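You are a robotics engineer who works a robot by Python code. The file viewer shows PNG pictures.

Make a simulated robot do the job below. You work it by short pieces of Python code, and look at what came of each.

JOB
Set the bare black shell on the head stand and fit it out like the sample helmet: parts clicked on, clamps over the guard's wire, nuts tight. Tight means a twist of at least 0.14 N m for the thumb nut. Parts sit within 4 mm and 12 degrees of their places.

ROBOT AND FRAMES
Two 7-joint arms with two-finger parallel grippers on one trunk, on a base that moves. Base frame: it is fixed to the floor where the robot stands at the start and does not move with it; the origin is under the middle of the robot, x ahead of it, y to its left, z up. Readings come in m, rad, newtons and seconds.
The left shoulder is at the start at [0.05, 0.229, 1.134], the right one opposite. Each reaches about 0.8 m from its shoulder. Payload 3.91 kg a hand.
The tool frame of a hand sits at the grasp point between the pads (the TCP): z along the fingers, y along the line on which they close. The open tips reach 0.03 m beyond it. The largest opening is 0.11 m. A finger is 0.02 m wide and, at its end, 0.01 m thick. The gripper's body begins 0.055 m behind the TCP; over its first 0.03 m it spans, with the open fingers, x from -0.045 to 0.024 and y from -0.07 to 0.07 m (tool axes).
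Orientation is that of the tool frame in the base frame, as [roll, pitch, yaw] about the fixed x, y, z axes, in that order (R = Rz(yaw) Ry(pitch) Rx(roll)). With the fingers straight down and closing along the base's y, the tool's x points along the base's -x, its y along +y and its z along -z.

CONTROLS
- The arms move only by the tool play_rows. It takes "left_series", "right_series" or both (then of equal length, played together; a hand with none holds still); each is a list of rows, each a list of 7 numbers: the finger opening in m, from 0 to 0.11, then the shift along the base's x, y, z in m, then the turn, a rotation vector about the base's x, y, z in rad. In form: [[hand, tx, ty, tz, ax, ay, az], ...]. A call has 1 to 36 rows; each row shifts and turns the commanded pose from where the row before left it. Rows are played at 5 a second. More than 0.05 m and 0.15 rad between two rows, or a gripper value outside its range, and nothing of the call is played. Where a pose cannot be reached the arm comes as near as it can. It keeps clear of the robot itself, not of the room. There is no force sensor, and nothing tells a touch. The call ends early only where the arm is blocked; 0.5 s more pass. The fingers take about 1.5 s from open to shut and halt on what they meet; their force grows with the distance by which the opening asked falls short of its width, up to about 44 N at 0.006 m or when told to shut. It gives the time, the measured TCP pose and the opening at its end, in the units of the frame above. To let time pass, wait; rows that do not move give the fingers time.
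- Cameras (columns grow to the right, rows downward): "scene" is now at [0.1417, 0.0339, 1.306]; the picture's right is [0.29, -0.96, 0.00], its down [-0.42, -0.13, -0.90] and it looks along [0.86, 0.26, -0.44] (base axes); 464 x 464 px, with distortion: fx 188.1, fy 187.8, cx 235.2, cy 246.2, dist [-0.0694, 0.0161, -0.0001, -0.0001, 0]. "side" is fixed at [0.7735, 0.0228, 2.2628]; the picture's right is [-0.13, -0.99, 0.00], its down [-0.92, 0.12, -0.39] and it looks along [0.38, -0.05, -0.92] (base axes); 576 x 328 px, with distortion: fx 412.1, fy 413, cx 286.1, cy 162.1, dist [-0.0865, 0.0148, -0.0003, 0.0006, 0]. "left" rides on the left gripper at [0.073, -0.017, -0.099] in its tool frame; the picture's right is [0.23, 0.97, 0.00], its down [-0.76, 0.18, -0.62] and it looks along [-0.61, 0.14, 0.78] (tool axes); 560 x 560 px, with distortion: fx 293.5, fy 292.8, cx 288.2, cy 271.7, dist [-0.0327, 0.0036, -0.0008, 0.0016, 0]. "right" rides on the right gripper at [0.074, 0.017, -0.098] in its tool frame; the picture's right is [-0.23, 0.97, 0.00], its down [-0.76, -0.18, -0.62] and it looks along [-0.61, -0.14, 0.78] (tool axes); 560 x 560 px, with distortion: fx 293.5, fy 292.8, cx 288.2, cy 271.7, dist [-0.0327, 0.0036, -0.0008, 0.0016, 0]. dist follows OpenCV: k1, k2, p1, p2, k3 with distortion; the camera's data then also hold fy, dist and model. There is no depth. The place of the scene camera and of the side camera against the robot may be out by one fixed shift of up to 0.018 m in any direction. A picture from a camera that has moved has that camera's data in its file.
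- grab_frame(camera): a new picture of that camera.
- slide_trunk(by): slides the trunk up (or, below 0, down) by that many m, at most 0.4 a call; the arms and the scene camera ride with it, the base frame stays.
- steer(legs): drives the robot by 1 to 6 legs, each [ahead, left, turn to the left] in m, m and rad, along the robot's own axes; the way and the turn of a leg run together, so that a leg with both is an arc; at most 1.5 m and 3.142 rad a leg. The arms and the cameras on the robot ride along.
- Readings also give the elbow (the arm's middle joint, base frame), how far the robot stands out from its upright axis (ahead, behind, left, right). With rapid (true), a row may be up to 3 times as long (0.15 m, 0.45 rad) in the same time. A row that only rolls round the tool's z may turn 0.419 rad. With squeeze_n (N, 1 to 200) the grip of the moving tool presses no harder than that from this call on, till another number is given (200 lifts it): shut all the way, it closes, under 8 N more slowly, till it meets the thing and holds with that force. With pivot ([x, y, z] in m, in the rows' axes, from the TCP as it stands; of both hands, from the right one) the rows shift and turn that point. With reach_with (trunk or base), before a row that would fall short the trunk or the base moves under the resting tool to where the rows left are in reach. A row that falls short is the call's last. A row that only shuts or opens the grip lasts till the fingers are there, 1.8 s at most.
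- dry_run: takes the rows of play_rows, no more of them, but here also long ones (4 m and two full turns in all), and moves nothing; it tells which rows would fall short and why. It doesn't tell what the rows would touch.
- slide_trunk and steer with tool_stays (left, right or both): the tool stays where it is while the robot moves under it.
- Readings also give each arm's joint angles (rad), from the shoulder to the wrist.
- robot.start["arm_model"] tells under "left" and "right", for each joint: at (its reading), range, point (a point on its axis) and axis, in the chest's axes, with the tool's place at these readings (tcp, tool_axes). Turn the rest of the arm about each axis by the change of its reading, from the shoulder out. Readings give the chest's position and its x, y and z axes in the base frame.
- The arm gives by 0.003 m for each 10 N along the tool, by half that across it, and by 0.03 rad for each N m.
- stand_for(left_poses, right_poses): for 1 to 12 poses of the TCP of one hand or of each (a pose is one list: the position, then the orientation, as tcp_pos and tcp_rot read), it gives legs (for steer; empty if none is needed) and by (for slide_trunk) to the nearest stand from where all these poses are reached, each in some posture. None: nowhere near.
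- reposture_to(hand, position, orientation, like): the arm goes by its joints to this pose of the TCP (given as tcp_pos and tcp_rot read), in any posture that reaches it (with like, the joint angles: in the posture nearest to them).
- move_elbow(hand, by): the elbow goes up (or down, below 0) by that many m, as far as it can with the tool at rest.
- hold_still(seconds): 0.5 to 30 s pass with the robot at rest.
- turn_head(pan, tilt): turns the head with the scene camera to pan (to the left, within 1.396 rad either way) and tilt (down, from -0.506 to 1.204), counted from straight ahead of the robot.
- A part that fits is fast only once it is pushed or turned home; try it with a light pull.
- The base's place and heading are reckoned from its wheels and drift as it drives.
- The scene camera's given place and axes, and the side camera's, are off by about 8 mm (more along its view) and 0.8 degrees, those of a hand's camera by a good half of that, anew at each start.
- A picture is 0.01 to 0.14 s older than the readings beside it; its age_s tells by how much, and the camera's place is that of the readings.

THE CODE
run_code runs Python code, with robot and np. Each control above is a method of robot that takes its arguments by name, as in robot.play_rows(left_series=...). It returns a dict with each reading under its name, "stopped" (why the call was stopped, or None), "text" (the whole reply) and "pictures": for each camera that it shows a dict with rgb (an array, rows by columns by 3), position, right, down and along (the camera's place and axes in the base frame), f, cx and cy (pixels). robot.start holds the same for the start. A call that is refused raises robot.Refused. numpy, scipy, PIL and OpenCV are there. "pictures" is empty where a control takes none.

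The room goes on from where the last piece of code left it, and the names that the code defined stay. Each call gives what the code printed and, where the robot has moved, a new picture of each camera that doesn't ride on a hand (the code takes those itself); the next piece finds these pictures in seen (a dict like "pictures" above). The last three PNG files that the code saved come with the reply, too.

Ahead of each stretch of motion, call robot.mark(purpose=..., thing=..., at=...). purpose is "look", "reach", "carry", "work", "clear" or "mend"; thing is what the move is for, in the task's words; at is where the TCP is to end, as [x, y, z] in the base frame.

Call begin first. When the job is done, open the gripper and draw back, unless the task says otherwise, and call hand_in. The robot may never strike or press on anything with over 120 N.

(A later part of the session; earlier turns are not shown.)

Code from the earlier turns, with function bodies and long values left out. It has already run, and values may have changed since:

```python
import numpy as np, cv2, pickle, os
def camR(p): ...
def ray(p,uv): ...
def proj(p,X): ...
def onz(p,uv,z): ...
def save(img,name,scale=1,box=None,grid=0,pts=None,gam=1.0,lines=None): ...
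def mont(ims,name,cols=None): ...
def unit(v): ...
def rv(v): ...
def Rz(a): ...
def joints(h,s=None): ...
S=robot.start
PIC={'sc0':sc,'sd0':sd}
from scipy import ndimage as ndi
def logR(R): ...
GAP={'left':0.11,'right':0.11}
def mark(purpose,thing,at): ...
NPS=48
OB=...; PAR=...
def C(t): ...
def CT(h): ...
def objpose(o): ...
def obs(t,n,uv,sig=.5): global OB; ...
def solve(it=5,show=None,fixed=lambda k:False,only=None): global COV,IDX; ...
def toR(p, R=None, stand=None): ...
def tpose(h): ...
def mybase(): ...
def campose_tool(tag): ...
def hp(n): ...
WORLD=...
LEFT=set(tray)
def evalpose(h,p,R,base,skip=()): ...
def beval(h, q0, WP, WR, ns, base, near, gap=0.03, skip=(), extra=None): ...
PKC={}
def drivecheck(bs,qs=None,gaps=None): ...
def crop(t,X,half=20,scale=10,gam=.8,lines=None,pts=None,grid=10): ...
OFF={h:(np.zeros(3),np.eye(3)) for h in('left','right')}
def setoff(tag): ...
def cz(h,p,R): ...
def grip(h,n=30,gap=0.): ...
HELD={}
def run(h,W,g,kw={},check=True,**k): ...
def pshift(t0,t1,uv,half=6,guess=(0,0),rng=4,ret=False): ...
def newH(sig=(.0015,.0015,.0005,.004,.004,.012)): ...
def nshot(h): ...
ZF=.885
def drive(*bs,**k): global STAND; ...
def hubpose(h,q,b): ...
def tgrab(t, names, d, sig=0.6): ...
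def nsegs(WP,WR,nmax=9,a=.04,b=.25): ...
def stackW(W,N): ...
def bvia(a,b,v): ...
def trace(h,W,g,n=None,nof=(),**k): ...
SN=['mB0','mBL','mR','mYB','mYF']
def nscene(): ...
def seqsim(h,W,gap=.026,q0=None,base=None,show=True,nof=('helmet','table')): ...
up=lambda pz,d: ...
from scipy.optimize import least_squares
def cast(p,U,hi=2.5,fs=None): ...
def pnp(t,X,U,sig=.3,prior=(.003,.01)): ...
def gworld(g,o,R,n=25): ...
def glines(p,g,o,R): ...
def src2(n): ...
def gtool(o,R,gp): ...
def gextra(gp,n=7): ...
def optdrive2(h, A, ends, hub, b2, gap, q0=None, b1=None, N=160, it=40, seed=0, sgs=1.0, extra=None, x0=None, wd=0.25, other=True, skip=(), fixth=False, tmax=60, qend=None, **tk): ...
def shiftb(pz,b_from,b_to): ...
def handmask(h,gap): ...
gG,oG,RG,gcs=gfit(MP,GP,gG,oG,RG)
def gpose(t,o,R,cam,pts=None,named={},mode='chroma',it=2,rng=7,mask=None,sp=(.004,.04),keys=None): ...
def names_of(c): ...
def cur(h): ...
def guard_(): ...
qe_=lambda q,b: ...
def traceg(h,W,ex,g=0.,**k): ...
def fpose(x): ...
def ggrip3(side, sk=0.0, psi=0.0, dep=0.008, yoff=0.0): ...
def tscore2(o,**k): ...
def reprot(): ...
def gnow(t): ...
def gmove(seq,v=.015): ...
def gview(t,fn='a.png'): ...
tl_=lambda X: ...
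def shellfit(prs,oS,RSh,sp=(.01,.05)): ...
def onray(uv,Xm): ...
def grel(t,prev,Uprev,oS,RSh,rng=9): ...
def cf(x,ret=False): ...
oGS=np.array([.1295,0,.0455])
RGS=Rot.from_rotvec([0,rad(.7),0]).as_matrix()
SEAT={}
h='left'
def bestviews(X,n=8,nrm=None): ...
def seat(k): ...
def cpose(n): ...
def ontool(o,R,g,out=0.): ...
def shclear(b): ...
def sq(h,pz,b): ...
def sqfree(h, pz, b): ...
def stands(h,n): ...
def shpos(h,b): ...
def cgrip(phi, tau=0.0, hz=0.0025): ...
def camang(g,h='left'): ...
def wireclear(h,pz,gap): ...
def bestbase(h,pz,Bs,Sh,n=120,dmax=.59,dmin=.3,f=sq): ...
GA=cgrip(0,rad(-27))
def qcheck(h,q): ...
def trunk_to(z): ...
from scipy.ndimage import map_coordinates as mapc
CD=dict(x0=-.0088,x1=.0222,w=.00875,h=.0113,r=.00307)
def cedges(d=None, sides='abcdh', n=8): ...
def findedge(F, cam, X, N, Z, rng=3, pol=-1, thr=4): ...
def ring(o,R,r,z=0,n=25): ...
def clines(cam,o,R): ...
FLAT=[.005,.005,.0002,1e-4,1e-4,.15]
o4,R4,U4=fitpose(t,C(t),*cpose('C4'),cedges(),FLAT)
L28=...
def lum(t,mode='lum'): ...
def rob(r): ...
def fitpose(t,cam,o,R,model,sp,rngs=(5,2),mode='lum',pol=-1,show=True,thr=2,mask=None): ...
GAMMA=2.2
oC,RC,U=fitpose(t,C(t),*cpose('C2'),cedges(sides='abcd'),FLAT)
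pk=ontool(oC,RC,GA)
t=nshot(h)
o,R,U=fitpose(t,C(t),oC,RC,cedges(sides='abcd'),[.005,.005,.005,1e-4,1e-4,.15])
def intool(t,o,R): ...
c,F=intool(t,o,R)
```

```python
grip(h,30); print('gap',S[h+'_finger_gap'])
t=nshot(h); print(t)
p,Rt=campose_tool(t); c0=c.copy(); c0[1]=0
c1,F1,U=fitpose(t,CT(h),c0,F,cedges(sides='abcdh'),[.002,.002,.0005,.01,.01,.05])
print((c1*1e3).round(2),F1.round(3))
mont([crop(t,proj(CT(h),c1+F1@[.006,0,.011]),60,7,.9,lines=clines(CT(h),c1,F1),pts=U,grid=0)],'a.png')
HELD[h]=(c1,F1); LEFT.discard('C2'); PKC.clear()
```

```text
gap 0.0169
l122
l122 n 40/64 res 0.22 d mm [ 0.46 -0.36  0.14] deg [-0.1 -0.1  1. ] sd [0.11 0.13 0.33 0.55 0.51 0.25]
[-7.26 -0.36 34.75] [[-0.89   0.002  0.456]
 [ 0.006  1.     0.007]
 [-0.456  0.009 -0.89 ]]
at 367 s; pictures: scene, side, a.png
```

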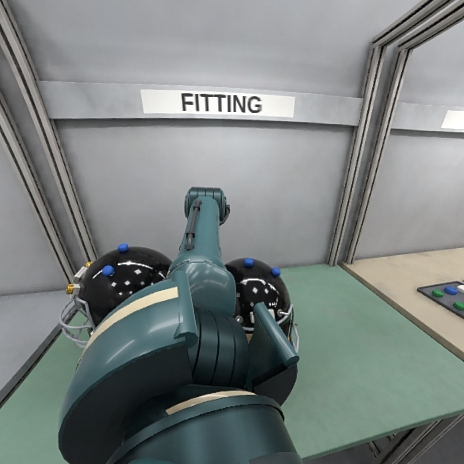

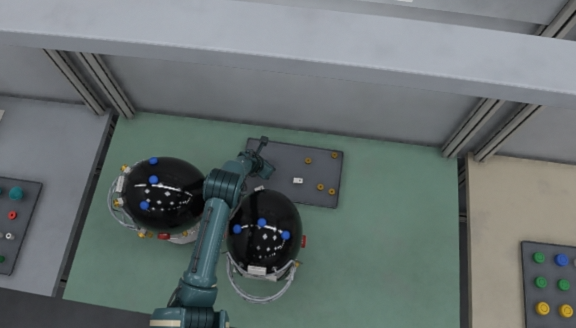

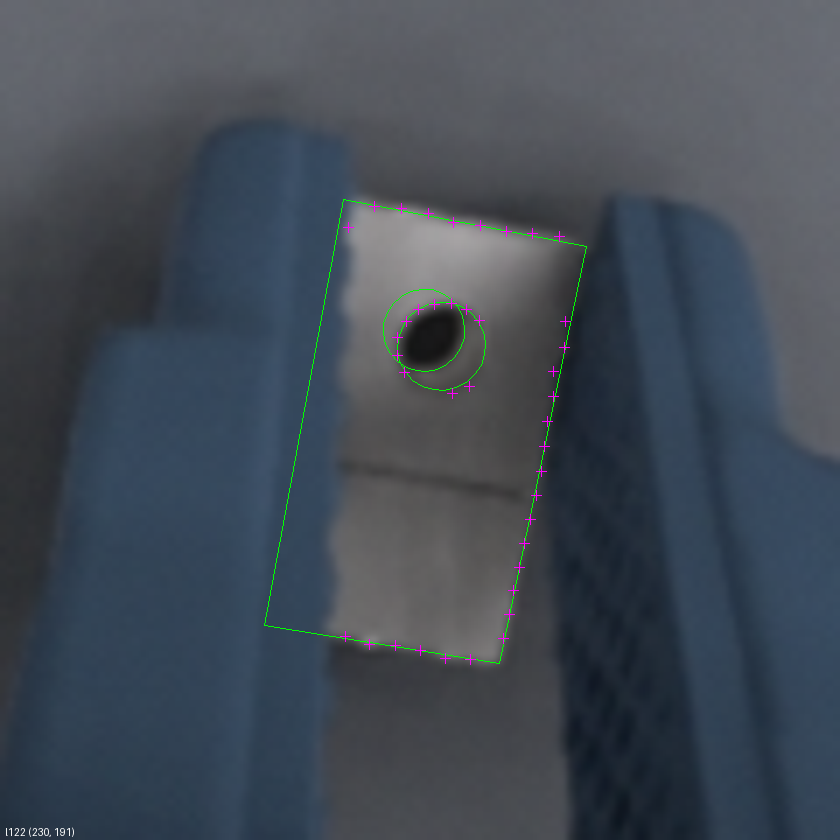

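```python
L28+='''
def hplace(h,k,out=0.,d=(0,0),o=None,R=None):
    c,F=HELD[h]
    if o is None: o,R=seat(k)
    Rt=R@F.T; return o+R@np.array([d[0],d[1],out])-Rt@c,Rt
def hextra(h): c,F=HELD[h]; return np.c_[c+np.array([[0,0,.005],[.016,0,.006]])@F.T,[.011,.01]]
'''
exec(L28); open('lib28.py','w').write(L28)
OFF[h]=(np.zeros(3),np.eye(3))
k='bT-'; ends=[hplace(h,k,.085),hplace(h,k,.05),hplace(h,k,0)]
a0=tpose(h); A=[a0,up(a0,.06),up(a0,.13)]; b1=mybase()
best=[]
for sd,b2 in enumerate([(.10,.55,-1.45),(.12,.72,-1.45),(.1,.4,-1.45)]):
    hub0=(np.array([1.2,.40,1.29]),rv(logR(ends[0][1]@a0[1].T)*.5)@a0[1])
    best.append(optdrive2(h,A,ends,hub0,np.r_[b2,b1[3]],.018,extra=hextra(h),it=40,seed=sd,tmax=40,fing=.5))
```

```text
cem 40 its best 0.473
m 0.77 arm 1.08 self 4.38 body 0.89 fing 3.24 err 0.59 el 2.97 rows 10 q [ 2.55  0.1   1.62  2.22  2.48  0.75 -2.33]
m 0.81 arm 5.47 self 5.06 body 6.00 fing 0.50 err 1.49 el 4.22 rows 6 q [ 2.73  0.92  1.74  1.94  2.62  1.49 -2.73]
[0.59 0.62 1.   1.   1.  ] b2 [ 0.103  0.458 -1.435  1.259] drive 0.40 hub [1.201 0.376 1.284] -> [0.803 0.363 1.284]
cem 40 its best 0.516
m 0.89 arm 1.09 self 5.77 body 2.63 fing 3.51 err 1.49 el 2.77 rows 10 q [ 2.7   0.36  1.74  1.62  1.41  0.5  -1.12]
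m 0.86 arm 5.47 self 5.66 body 5.00 fing 0.50 err 0.71 el 3.82 rows 7 q [ 2.69  0.98  1.68  1.78  2.6   1.45 -2.61]
[0.68 0.67 1.   1.   1.  ] b2 [ 0.068  0.434 -1.443  1.259] drive 0.44 hub [1.295 0.322 1.285] -> [0.86  0.281 1.285]
cem 40 its best 0.475
m 0.78 arm 1.00 self 4.15 body 0.80 fing 3.17 err 0.61 el 2.97 rows 10 q [ 2.46  0.06  1.62  2.2   2.44  0.51 -2.28]
m 1.09 arm 5.47 self 4.58 body 6.00 fing 0.50 err 1.47 el 4.36 rows 8 q [ 2.66  0.9   1.77  1.99  2.58  1.58 -2.71]
[0.6  0.84 1.   1.   1.  ] b2 [ 0.121  0.412 -1.355  1.259] drive 0.41 hub [1.199 0.401 1.271] -> [0.821 0.4   1.271]
at 367 s; pictures: none, as the robot has not moved
```

```python
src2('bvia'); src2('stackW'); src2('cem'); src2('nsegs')
def qlist(h,pz,b,step=3):
    r=evalpose(h,pz[0],pz[1],np.array(b))
    if r is None: print('none'); return
    sc,q,E,d=r; print(b,'d %.2f'%d)
    for br in(0,1):
        for j in range(0,NPS,step):
            if sc[br,j]>.3: print('  ',br,j,'%.2f'%sc[br,j],q[br,j].round(2),E[j].round(2))
for b in[(.1,.55,-1.45,1.26),(.1,.55,-1.45,1.12),(.1,.75,-1.3,1.26)]: qlist(h,hplace(h,k,.02),b,4)
```

```text
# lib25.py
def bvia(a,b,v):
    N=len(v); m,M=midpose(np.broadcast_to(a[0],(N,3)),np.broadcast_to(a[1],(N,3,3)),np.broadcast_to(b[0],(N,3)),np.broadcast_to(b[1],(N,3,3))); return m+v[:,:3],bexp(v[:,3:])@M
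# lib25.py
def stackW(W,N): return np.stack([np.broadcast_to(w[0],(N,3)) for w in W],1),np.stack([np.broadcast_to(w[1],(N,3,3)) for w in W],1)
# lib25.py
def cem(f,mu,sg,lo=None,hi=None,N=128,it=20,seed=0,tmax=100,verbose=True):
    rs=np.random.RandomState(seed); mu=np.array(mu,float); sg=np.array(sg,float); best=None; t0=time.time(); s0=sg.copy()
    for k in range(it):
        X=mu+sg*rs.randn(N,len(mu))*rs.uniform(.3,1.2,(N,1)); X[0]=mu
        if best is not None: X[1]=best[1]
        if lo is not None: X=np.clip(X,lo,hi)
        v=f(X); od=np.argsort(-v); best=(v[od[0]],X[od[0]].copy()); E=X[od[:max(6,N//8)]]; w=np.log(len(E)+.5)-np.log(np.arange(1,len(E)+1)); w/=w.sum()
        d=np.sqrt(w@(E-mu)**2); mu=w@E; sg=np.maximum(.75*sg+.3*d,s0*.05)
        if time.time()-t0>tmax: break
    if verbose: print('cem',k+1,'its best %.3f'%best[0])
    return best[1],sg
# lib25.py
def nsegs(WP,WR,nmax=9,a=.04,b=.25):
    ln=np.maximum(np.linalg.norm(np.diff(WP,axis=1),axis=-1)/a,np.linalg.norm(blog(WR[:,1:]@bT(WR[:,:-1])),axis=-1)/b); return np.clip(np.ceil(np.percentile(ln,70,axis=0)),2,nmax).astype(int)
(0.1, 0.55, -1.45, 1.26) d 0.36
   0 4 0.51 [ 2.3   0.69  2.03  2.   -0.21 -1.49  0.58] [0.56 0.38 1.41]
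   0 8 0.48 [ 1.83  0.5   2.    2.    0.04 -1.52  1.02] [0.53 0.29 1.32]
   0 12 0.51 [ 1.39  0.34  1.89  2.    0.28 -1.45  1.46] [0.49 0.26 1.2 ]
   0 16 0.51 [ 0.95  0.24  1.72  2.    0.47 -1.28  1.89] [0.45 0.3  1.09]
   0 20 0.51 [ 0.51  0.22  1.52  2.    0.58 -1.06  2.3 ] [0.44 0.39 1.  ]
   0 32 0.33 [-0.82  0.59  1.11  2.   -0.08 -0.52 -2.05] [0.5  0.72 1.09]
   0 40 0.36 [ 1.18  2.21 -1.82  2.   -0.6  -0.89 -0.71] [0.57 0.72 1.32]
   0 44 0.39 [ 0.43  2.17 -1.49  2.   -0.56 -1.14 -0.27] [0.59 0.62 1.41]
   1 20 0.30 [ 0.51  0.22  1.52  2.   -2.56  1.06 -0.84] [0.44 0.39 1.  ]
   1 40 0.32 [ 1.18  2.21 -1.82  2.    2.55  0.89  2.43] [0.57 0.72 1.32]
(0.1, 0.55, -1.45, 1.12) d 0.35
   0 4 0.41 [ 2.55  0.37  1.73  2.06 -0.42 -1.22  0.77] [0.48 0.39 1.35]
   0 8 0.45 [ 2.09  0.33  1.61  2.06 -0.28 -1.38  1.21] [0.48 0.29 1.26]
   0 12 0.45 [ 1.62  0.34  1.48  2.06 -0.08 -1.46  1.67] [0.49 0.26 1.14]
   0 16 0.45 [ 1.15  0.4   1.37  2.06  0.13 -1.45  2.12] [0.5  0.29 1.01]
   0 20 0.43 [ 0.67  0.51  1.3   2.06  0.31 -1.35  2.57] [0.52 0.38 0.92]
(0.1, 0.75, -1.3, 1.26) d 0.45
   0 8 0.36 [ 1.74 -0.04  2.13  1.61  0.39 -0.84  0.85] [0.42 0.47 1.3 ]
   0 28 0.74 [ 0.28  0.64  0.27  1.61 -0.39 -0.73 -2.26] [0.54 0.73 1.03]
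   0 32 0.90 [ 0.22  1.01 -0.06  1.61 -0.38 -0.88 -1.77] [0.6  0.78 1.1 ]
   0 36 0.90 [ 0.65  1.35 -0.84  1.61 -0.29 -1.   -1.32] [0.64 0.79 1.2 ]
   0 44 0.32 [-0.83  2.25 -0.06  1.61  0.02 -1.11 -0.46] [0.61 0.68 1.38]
at 367 s; pictures: none, as the robot has not moved
```

```python
L28+='''
def fkb(h,q,b): p,R,_=hubpose(h,np.array(q,float)[None],np.array(b,float)[None]); return p[0],R[0]
def qafter(h,W,q=None,b=None,gap=.03):
    q=joints(h) if q is None else q
    if len(W)<2: return q
    WP,WR=stackW(W,1); return beval(h,q,WP,WR,nsegs(WP,WR),mybase() if b is None else b,[0],gap)[1]['Q'][0,-1]
def trip(h,A,ends,b2,gap,qE,s=.5,zmin=1.30,hubp=None,q0=None,b1=None,**k):
    b1=mybase() if b1 is None else b1; b2=np.array(b2,float); qA=qafter(h,A,q0,b1,gap); qE=np.array(qE,float); qs=lambda x:qA+(qE-qA)*x
    p,R=fkb(h,qs(s),b1); p=p.copy(); p[2]=max(p[2],zmin-max(0,b2[3]-b1[3])); p=p if hubp is None else np.array(hubp,float); hub=(p,R); x0=np.r_[np.zeros(6),b2[:3],np.zeros(12)]; z=np.zeros((1,6))
    x0[12:15]=logR(fkb(h,qs(s/2),b1)[1]@bvia(A[-1],hub,z)[1][0].T); x0[18:21]=logR(fkb(h,qs((1+s)/2),b2)[1]@bvia(shiftb(hub,b1,b2),ends[0],z)[1][0].T)
    return optdrive2(h,A,ends,hub,b2,gap,x0=x0,q0=q0,b1=b1,**k)
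'''
exec(L28); open('lib28.py','w').write(L28)
qE=[2.3,.69,2.03,2.,-.21,-1.49,.58]; best=[]
for sd,s in enumerate((.2,.45,.7)):
    best.append(trip(h,A,ends,(.08,.55,-1.45,b1[3]),.018,qE,s,hubp=(1.22,.36,1.29),extra=hextra(h),it=40,seed=sd,tmax=40,fing=.5,arm=1.05,sgs=.7))
```

```text
cem 40 its best 0.775
m 1.30 arm 1.09 self 3.97 body 2.39 fing 3.51 err 1.48 el 2.97 rows 8 q [ 2.17 -0.01  1.61  1.87  1.17  0.43 -0.7 ]
m 1.30 arm 5.47 self 3.85 body 5.16 fing 0.50 err 1.03 el 4.17 rows 12 q [ 2.58  0.82  2.15  1.92 -0.26 -1.33  0.22]
[1. 1. 1. 1. 1.] b2 [ 0.104  0.585 -1.441  1.259] drive 0.41 hub [1.219 0.329 1.273] -> [0.821 0.439 1.273]
cem 40 its best 0.775
m 1.32 arm 1.09 self 3.97 body 2.17 fing 3.51 err 1.14 el 2.97 rows 11 q [ 2.5   0.03  1.99  2.    1.34 -0.35 -0.85]
m 1.33 arm 5.47 self 4.52 body 6.00 fing 0.50 err 1.14 el 4.11 rows 9 q [ 2.54  0.82  2.1   1.89 -0.28 -1.34  0.3 ]
[1. 1. 1. 1. 1.] b2 [ 0.095  0.569 -1.445  1.259] drive 0.42 hub [1.215 0.331 1.283] -> [0.807 0.422 1.283]
cem 40 its best 0.776
m 1.30 arm 1.09 self 3.75 body 1.31 fing 3.51 err 1.07 el 2.97 rows 12 q [ 2.46 -0.01  2.01  2.01  1.21 -0.36 -0.53]
m 1.31 arm 5.47 self 4.63 body 6.00 fing 0.50 err 1.13 el 4.13 rows 8 q [ 2.55  0.82  2.09  1.9  -0.29 -1.35  0.3 ]
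[1. 1. 1. 1. 1.] b2 [ 0.096  0.564 -1.442  1.259] drive 0.42 hub [1.21  0.31  1.286] -> [0.804 0.399 1.286]
at 367 s; pictures: none, as the robot has not moved
```

```python
PL=best[0]
trace(h,PL['W1'],.018,nof=('table',))
mark('carry','clamp',toR(ends[-1][0]))
run(h,PL['W1'],0.); qcheck(h,PL['q']); print('gap',S[h+'_finger_gap']); GAP[h]=0.; drivecheck([PL['b2']])
```

```text
0 [1.27  0.37  0.941] {}
1 [1.27  0.37  0.985] {}
2 [1.27  0.37  1.028] {}
3 [1.264 0.365 1.071] {}
4 [1.253 0.356 1.112] {}
5 [1.243 0.348 1.153] {}
6 [1.234 0.341 1.193] {}
7 [1.227 0.335 1.233] {}
8 [1.221 0.33  1.261] {}
9 [1.219 0.329 1.273] {}
left at [1.2158 0.3531 1.2745] meas-cmd mm [-2.2  2.7  1.4] deg [ 0.08 -0.18  0.04] gap 0.0169 q [ 2.18 -0.    1.61  1.88  1.17  0.43 -0.72] elb [0.79 0.22 1.43] cz 1.2592
q diff [ 0.01  0.   -0.    0.01  0.   -0.01 -0.02] margin 0.40
gap 0.0169
wheel-leg 0.595  edge 0.030 | left hand 0.054 helmet arm 0.138 end [0.82 0.45 1.27] | right hand 0.155 sample arm 0.138 end [0.06 0.07 1.32]
at 370 s; pictures: scene, side
```

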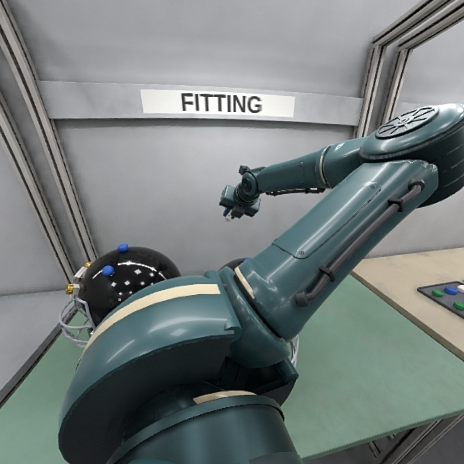

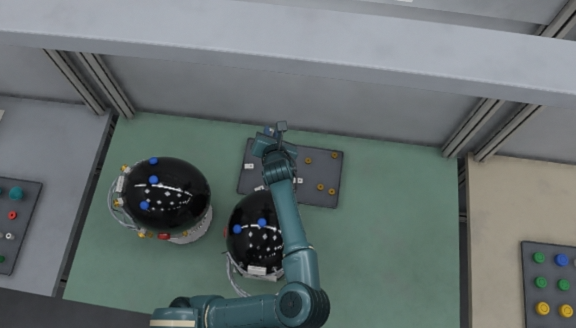

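```python
drive(PL['b2']); t=nshot(h); ts=nscene(); print(t,ts)
HN=['v0t','vSt+','vSt-','bT+','bT-','bTt+','bTt-','bS-','bSt-']
def hpts(t,names=HN): return [proj(C(t),hp(n)) for n in names]
save(PIC[t],'a.png',2,pts=hpts(t)+[proj(C(t),PAR['p',n]) for n in SN]); save(PIC[ts],'b.png',2,pts=[proj(C(ts),PAR['p',n]) for n in SN])
```

```text
legs [[-0.16  -0.381  0.001]] base [ 0.1072  0.5904 -1.4547  1.2587] stand 17 t 373.5
l123 sc40
at 374 s; pictures: scene, side, a.png, b.png
```

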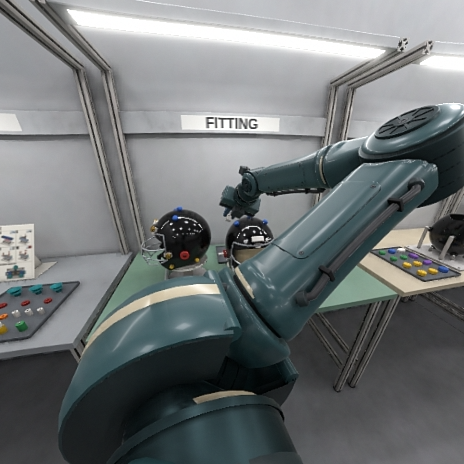

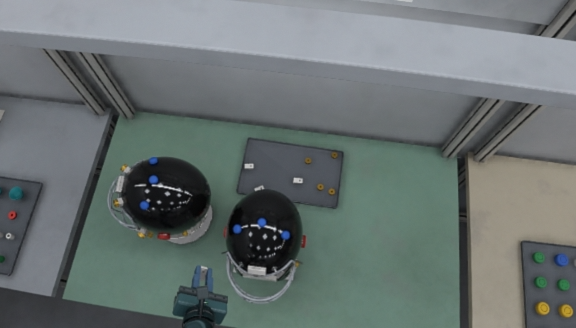

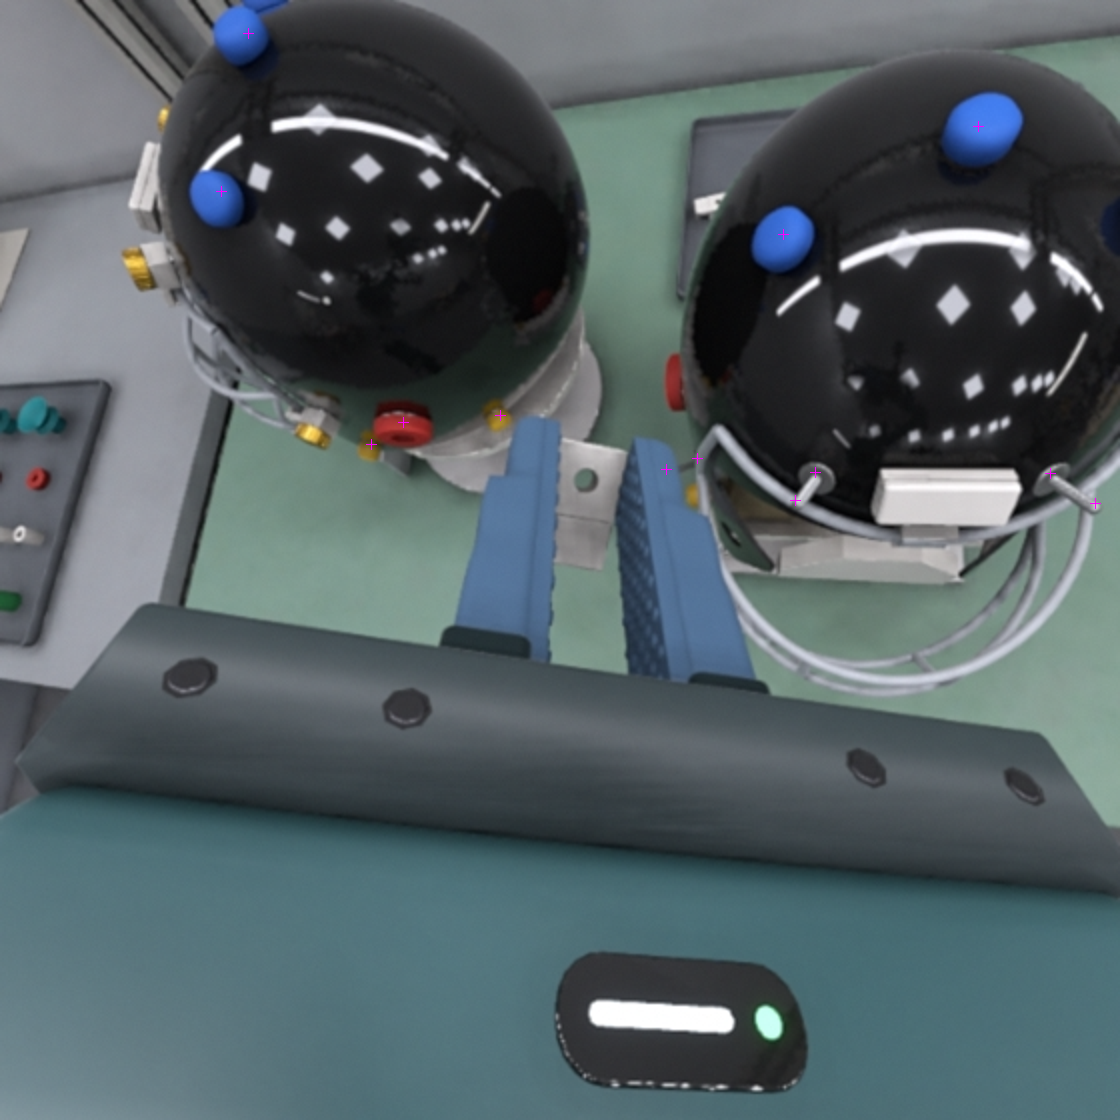

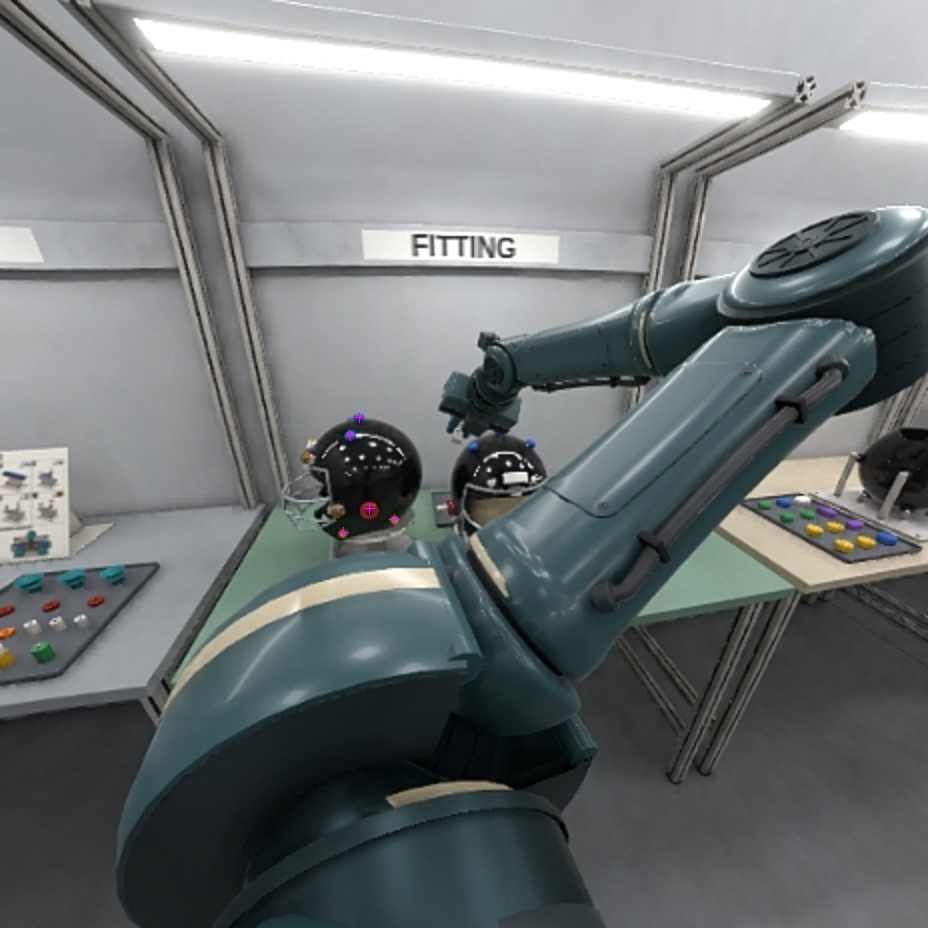

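```python
tgrab(ts,SN,np.zeros(2)); tgrab(t,['mBL','mR','mYF','mYB'],np.array([-1.,0]))
ims=[]
for tt,ns in[('l118',['bT-','bT+','bS+']),(t,['bT-','bT+'])]:
    for n in ns: ims.append(crop(tt,(hp(n)+hp(n[:2]+'t'+n[2]))/2,20,10,.8,pts=[proj(C(tt),hp(n)),proj(C(tt),hp(n[:2]+'t'+n[2]))]))
ims+= [crop(t,np.array([78.,134]),20,10,.8),crop(t,np.array([157.,210]),20,10,.8)]
mont(ims,'a.png',4)
```

```text
mB0 [-0.6  0.5] mBL [-0.6 -0.1] mR [-0.2  0.2] mYB [-0.8 -0.3] mYF [-0.3  0.5] sc40 5 rms 0.34 worst mYB [0.3 0.4] | nuis [-0.  -0.1 -0. ] [ 0.01 -0.    0.01]
base [ 0.1071  0.591  -1.458   1.2587] sd [4.9 7.6 8.8]
mBL [0.6 2.9] mR [-1.6  2.2] mYF [ 3.1 -3. ] mYB [-0.9 -0.3] l123 4 rms 1.91 worst mYF [-2.6  2.3] | nuis [ 0.  -0.1 -0.5] [-0.02 -0.05  0.01]
base [ 0.1073  0.5861 -1.4536  1.2587] sd [2.4 6.6 7.7]
at 374 s; pictures: a.png
```

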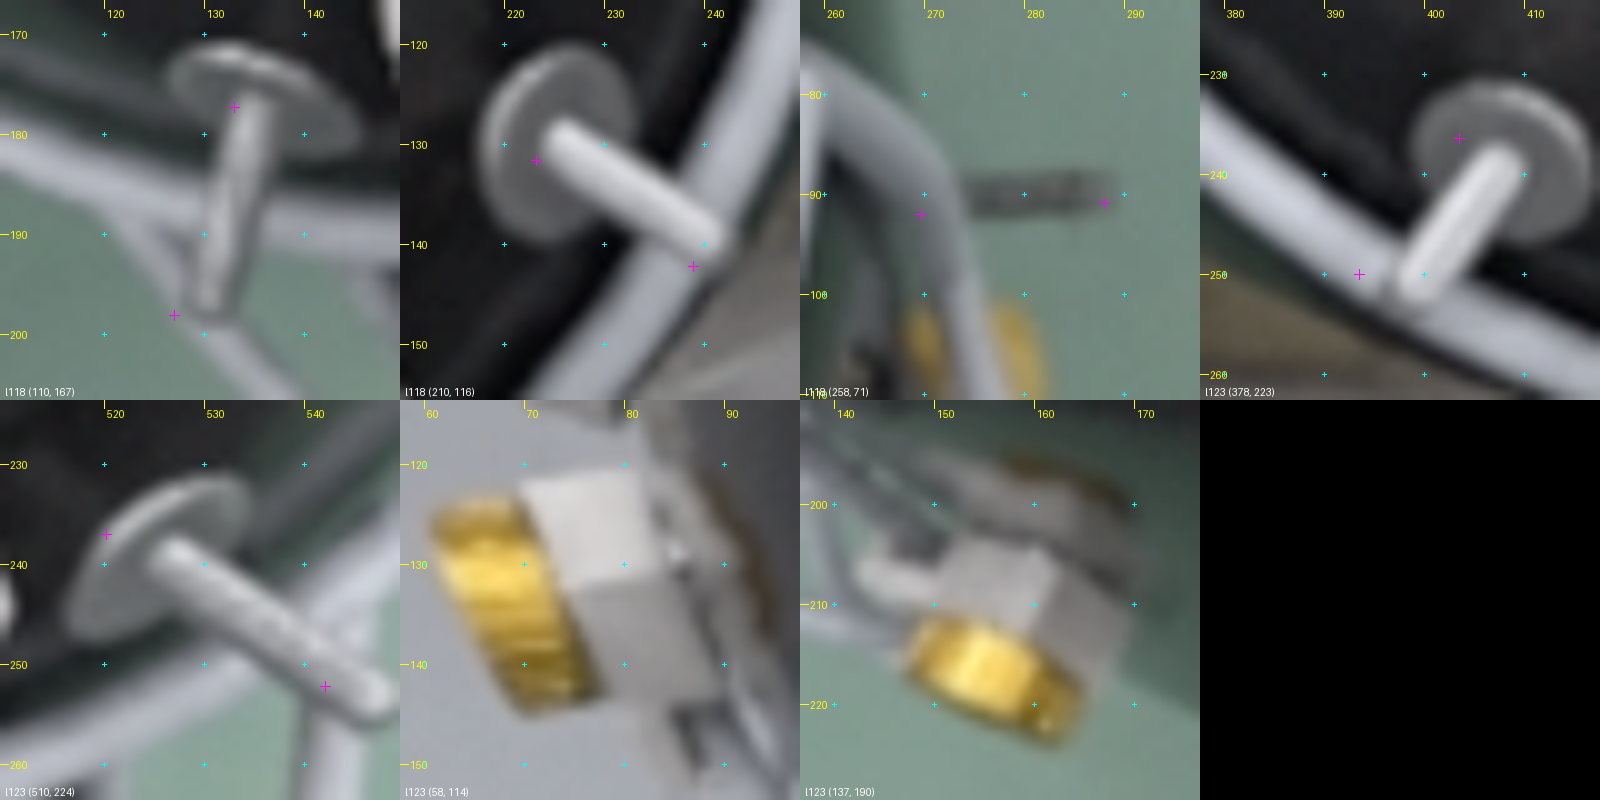

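```python
OB[:]=[o for o in OB if not(o[0]==t and o[1] in('mYF','mR','mYB','mBL'))]
newH((.003,.003,.0007,.008,.008,.025))
for tt,d in {'l118':{'bT-':(135.5,176.7),'bTt-':(130.3,197),'bT+':(225.4,129.8),'bTt+':(240.4,139.6),'bSt+':(288.3,89.5)},t:{'bT-':(407.7,238.8),'bTt-':(398.6,252),'bT+':(525.6,239.2),'bTt+':(546.7,253.6)}}.items():
    for n,u in d.items(): obs(tt,'H:'+n,u,.5)
obs(t,'mBL',(108.5,99.6),1.2)
solve(4,show=('l118',t,ts)); print(objpose('H')[0],np.degrees(logR(objpose('H')[1]@Rz(np.pi))).round(2),mybase())
print(PAR['m','bT'],PAR['m','bTt'],unit(PAR['m','bTt']-PAR['m','bT']),SEAT['bT'][0])
W=[tpose(h),PL['W2'][1],hplace(h,k,.085,(.012,0)),hplace(h,k,.04,(.017,0))]
out,q=seqsim(h,W,.018,nof=('table',)); print('wire',wireclear(h,W[-1],.018))
```

```text
sc40 5 rms 0.38 worst mYB [0.3 0.5] | nuis [ 0.1  0.1 -0. ] [-0.02  0.01  0.01]
l118 5 rms 0.33 worst H:bTt+ [0.5 0.4] | nuis [ 0.  -0.  -0.5] [ 0.03 -0.03  0.03]
l123 5 rms 0.49 worst H:bT+ [-0.5 -0.5] | nuis [-0.1 -0.2 -0.2] [ 0.01  0.   -0.01]
[0.9948 0.327  1.0746] [0.02 0.04 0.64] [ 0.1098  0.5885 -1.4546  1.2587]
[0.1046 0.0457 0.0575] [0.1204 0.0549 0.067 ] [0.7674 0.4446 0.462 ] [0.7661 0.4488 0.46  ]
1 m 0.37 arm 0.138 self 3.86 err 0.9 [ 2.21  0.04  2.06  2.    1.25 -0.44 -0.63] {}
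2 m 0.23 arm 0.138 self 4.30 err 1.4 [ 2.61  0.65  2.01  2.26 -0.26 -1.53  0.3 ] {}
3 m 0.33 arm 0.138 self 7.18 err 1.5 [ 2.56  0.75  2.11  2.1  -0.22 -1.47  0.26] {'helmet': (31.3, [-10, 9, 30])}
wire 0.0359121724235629
at 374 s; pictures: none, as the robot has not moved
```

```python
W=[tpose(h),PL['W2'][1],hplace(h,k,.078,(.010,0)),hplace(h,k,.04,(.019,0))]; out,q=seqsim(h,W,.018,show=False)
run(h,W,0.); qcheck(h,q); t=nshot(h); print(t)
save(PIC[t],'a.png',2,pts=hpts(t))
mont([crop(t,proj(C(t),hp(k))+[0,15],45,10,.8,lines=clines(CT(h),*HELD[h]),pts=hpts(t))],'b.png')
```

```text
left at [0.8131 0.4313 1.1431] meas-cmd mm [-3.   1.8  1.9] deg [0.09 0.06 0.19] gap 0.0169 q [ 2.57  0.75  2.1   2.1  -0.24 -1.47  0.26] elb [0.57 0.48 1.43] cz 1.2582
q diff [ 0.02  0.   -0.01  0.   -0.01  0.01 -0.01] margin 0.40
l124
at 376 s; pictures: scene, side, a.png, b.png
```

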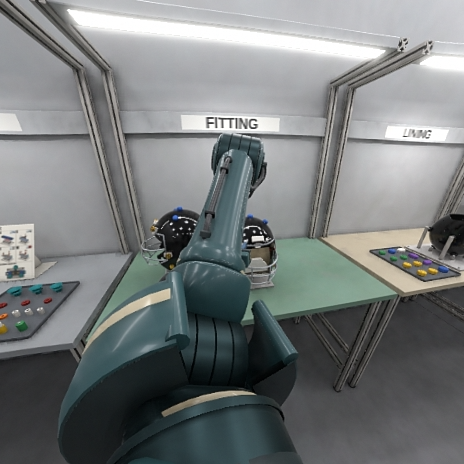

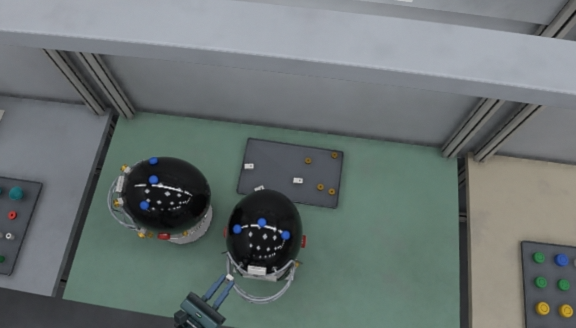

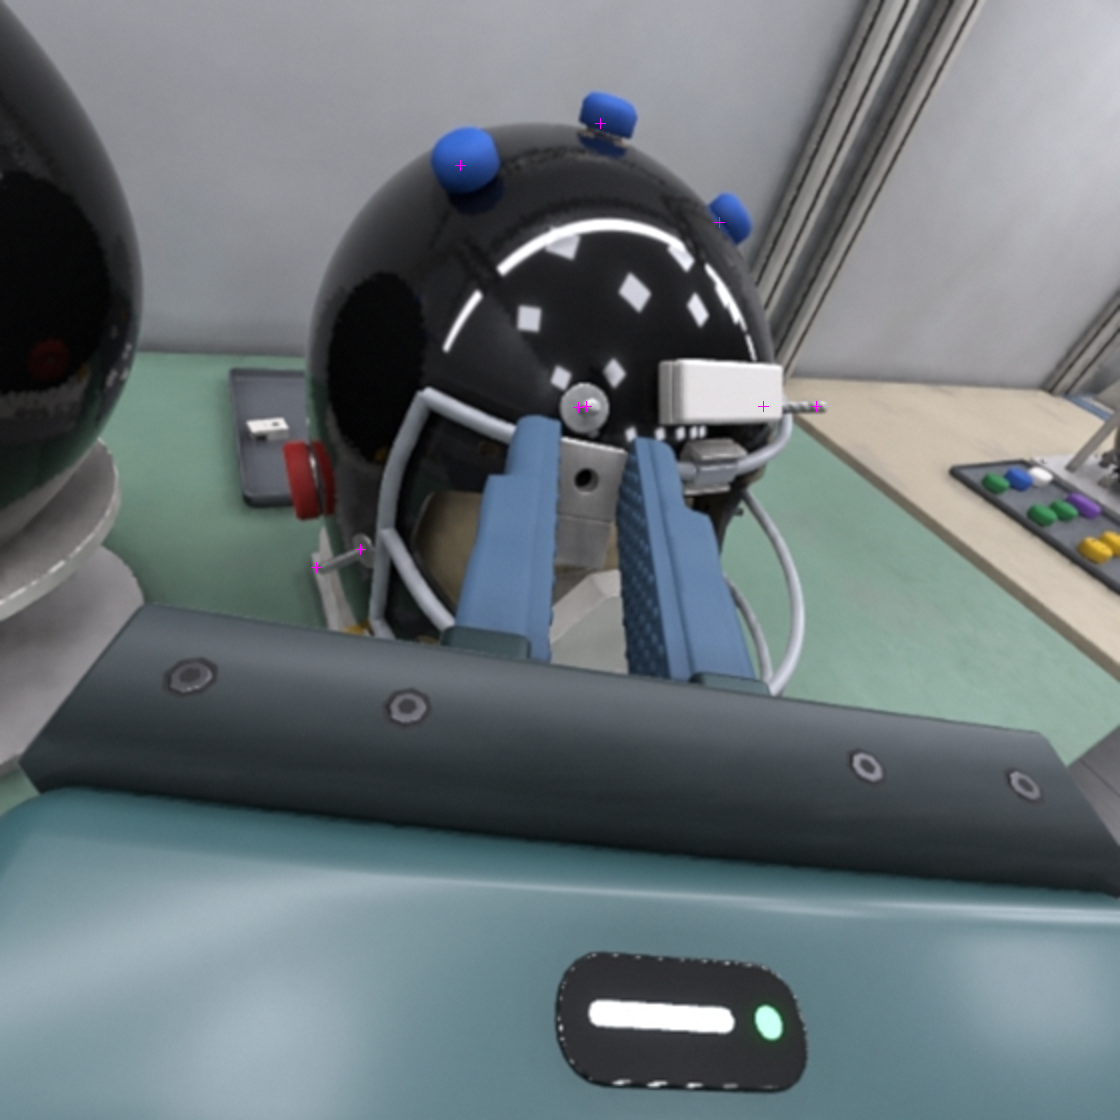

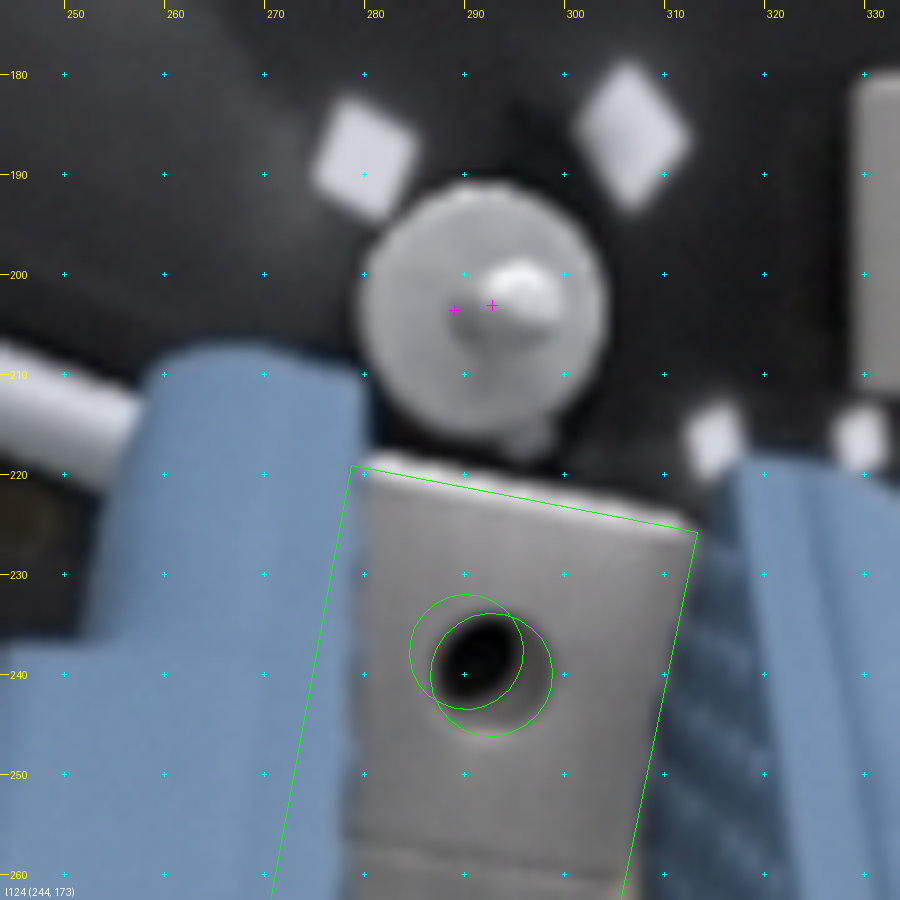

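```python
ims=[crop(t,np.array(u,float),20,10,.8,pts=hpts(t,HN+['cu','cl','clr','cur'])) for u in[(170,279),(402,203),(338,196),(382,196),(213,200),(356,230),(194,270),(232,80)]]
mont(ims,'a.png',4); print({n:PAR['m',n].round(4) for n in['cu','cl','clr','cur','bump']})
```

```text
{'cu': array([0.1304, 0.0113, 0.0538]), 'cl': array([0.1305, 0.0111, 0.0386]), 'clr': array([0.1248, 0.0108, 0.0405]), 'cur': array([0.1215, 0.0107, 0.0541]), 'bump': array([0.1115, 0.    , 0.0667])}
at 376 s; pictures: a.png
```

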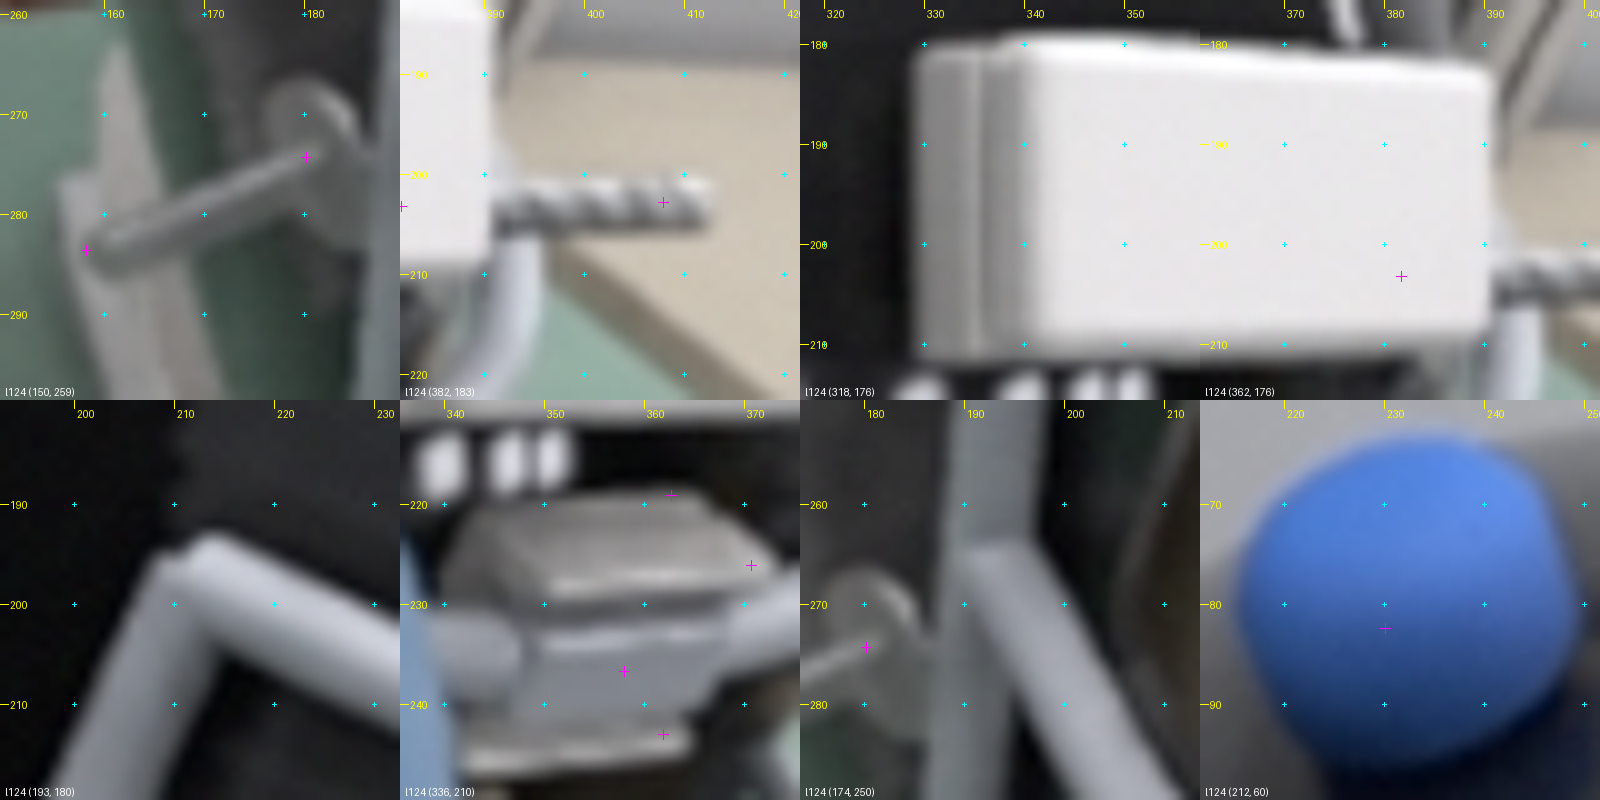

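```python
for n,u,s in [('bS-',(182.3,274.8),.5),('bSt-',(160.2,284.3),.5),('bTt+',(412.4,203.2),.5),('bT-',(291.8,203.4),.2),('bTt-',(295.7,202.5),.3)]: obs(t,'H:'+n,u,s)
solve(4,show=('l118','l123',t)); print(objpose('H')[0],np.degrees(logR(objpose('H')[1]@Rz(np.pi))).round(2),mybase())
tH,RH=objpose('H'); print(oGS,np.degrees(logR(RGS)))
# guard pose from these pictures
res={}
for tt,mk in[('l118',handmask(h,.0325)),('l123',handmask(h,.017)),(t,handmask(h,.017))]:
    o_,R_,P_=gpose(tt,tH+RH@oGS,RH@RGS,C(tt),mode='lum',rng=3,mask=mk,sp=(.002,.03)); res[tt]=(RH.T@(o_-tH),RH.T@R_); print((res[tt][0]*1e3).round(1),np.degrees(logR(res[tt][1])).round(2))
save(PIC[t],'a.png',3,box=(140,150,440,360),lines=glines(C(t),gG,tH+RH@oGS,RH@RGS))
```

```text
l118 5 rms 0.34 worst H:bTt+ [0.5 0.3] | nuis [ 0.  -0.1 -0.7] [ 0.02 -0.03  0.05]
l123 5 rms 0.55 worst H:bTt+ [0.7 0.4] | nuis [-0.   0.5 -0.6] [-0.02  0.03  0.06]
l124 5 rms 0.37 worst H:bTt+ [-0.6 -0.5] | nuis [-0.7  0.1  0.7] [ 0.02 -0.09 -0.03]
[0.9946 0.3266 1.0747] [-0.02  0.23  0.53] [ 0.1102  0.5863 -1.4515  1.2582]
[0.1295 0.     0.0455] [0.  0.7 0. ]
gpose n 29 res 0.72 sd [0.8 1.1 2.2 0.9 0.4 0.8]
[128.1  -1.4  41.5] [ 2.38 -0.13  0.74]
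gpose n 31 res 0.90 sd [0.9 1.6 3.2 0.8 0.7 1. ]
[127.    0.1  38.5] [ 0.06  0.03 -2.44]
gpose n 29 res 0.49 sd [1.  0.4 0.7 0.2 0.6 1.1]
[125.7   2.4  43.9] [-0.39  1.58 -0.48]
at 376 s; pictures: a.png
```

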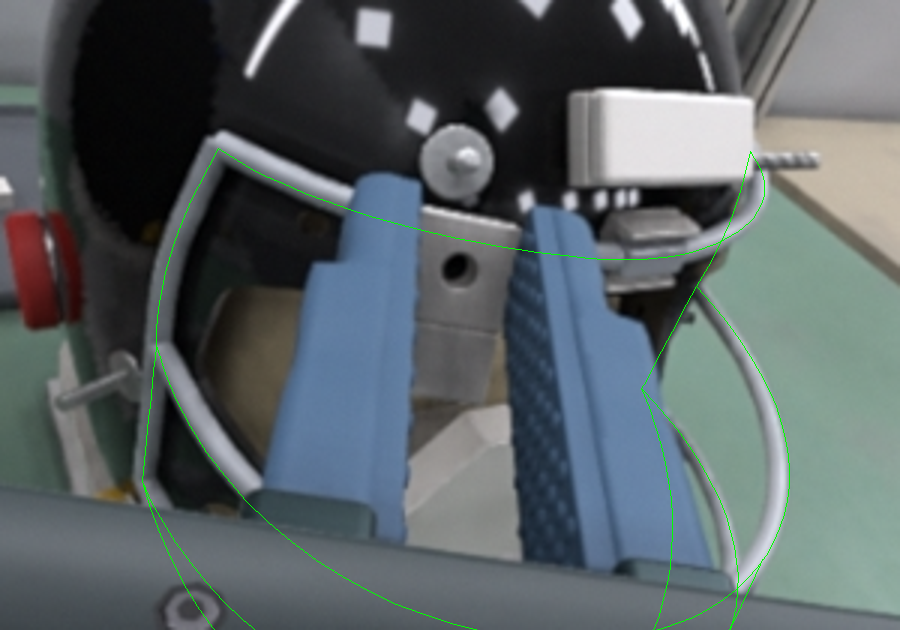

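```python
L28+='''
def relseat(t,k,cam=None):
    # the held part in the seat's frame, by the picture's camera
    p,R=campose_tool(t)
    if cam is not None: Q=camR(cam)@camR(C(t)).T; p=cam['position']+Q@(p-C(t)['position']); R=Q@R
    c,F=HELD[PIC[t]['cam']]; o,G=seat(k); d=G.T@(p+R@c-o); a=logR(G.T@R@F); print(t,'part in seat mm',(d*1e3).round(2),'deg',np.degrees(a).round(1)); return d,a
def studlines(cam,k,L=.0208):
    o,R=seat(k); return [proj(cam,ring(o,R,.00245,L)),proj(cam,ring(o,R,.0077,0))]
def track(t0,t1,U,X,half=6,rng=6,thr=.85,prior=(.0012,.002)):
    p0,p1=C(t0),C(t1); V=[];Y=[]
    for u,x in zip(U,X):
        u=np.array(u,float); g=proj(p1,x)-u; d,m=pshift(t0,t1,u,half,tuple(g),rng,True); print((d-g).round(1),'%.2f'%m,end=' ')
        if m>thr and np.abs(d-g).max()<rng-.5: V.append(u+d); Y.append(x)
    x,cam,r,cov=pnp(t1,np.array(Y),np.array(V),.3,prior); print('\\ncam corr',(x[:3]*1e3).round(1),np.degrees(x[3:]).round(2),'res',np.abs(r).mean().round(2)); return cam
def setoffc(t,cam):
    h=PIC[t]['cam']; p,R=campose_tool(t); Q=camR(cam)@camR(C(t)).T; p=cam['position']+Q@(p-C(t)['position']); R=Q@R; c,Qc=tpose(h); OFF[h]=(c-p,Qc@R.T); print('offset',(OFF[h][0]*1e3).round(1),np.degrees(logR(OFF[h][1])).round(2))
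'''
exec(L28); open('lib28.py','w').write(L28)
tref=t; UR=[(329.5,180.5),(329.5,211),(390,182.5),(213,196),(232,80),(410,203),(304,57),(194,266),(352,228)]
XR,dep=cast(C(t),UR,fs=[WORLD['helmet']]); print(dep.round(3))
cam=C(t); dd=lambda X:np.linalg.norm(X-cam['position']); tH,RH=objpose('H')
Gw=gworld(gG,tH+RH@oGS,RH@RGS)
D=[dd(tH+RH@[.108,-.026,.077]),dd(tH+RH@[.118,-.026,.057]),dd(tH+RH@[.121,.026,.081]),dd(Gw['side-'][0]),dd(hp('vSt-')),dd(hp('bTt+')),dd(hp('v0t')),dd(Gw['side-'][24])-.002,dd(hp('cu-'))]; print(np.round(D,3))
XR=[ray(cam,np.array(u,float))[0]+unit(ray(cam,np.array(u,float))[1])*d for u,d in zip(UR,D)]
relseat(t,k); setoff(t)
run(h,[tpose(h),cz(h,*hplace(h,k,.031,(.004,0))),cz(h,*hplace(h,k,.024))],0.,v=.012,blend=.004)
t=nshot(h); relseat(t,k); cam=track(tref,t,UR,XR); relseat(t,k,cam)
mont([crop(t,np.array([291.,238]),22,20,.8,grid=0),crop(t,np.array([291.,238]),22,20,.8,lines=clines(CT(h),*HELD[h])[2:]+studlines(cam,k),grid=0)],'a.png')
```

```text
[0.209 0.208 2.5   0.21  0.237 2.5   0.282 0.232 0.222]
[0.201 0.201 0.229 0.208 0.249 0.256 0.293 0.272 0.205]
l124 part in seat mm [19.27 -1.55 41.28] deg [-0.6  0.1  0. ]
offset cmd-true mm [ 1.5 -1.9 -1. ] deg [-0.14 -0.01 -0.25]
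left at [0.8346 0.4172 1.1516] meas-cmd mm [-2.6 -0.4  1.2] deg [-0.15 -0.13  0.1 ] gap 0.0169 q [ 2.57  0.74  2.11  2.03 -0.23 -1.39  0.28] elb [0.57 0.48 1.44] cz 1.2582
l125 part in seat mm [-0.18  2.47 24.17] deg [0.3 0.3 0.1]
[ 3.8 -3. ] 0.93 [0.7 3.3] 0.55 [0.3 1.5] 0.86 [1.  0.9] 0.99 [0.6 2.1] 1.00 [-0.3 -6. ] 0.76 [0.3 1.2] 1.00 [-0.6  4.9] 0.99 [ 6.  -0.7] 0.45 
cam corr [ 0.6  0.6 -0. ] [-0.09 -0.14 -0.07] res 1.18
l125 part in seat mm [-0.76  1.84 23.94] deg [0.3 0.4 0.1]
at 377 s; pictures: scene, side, a.png
```

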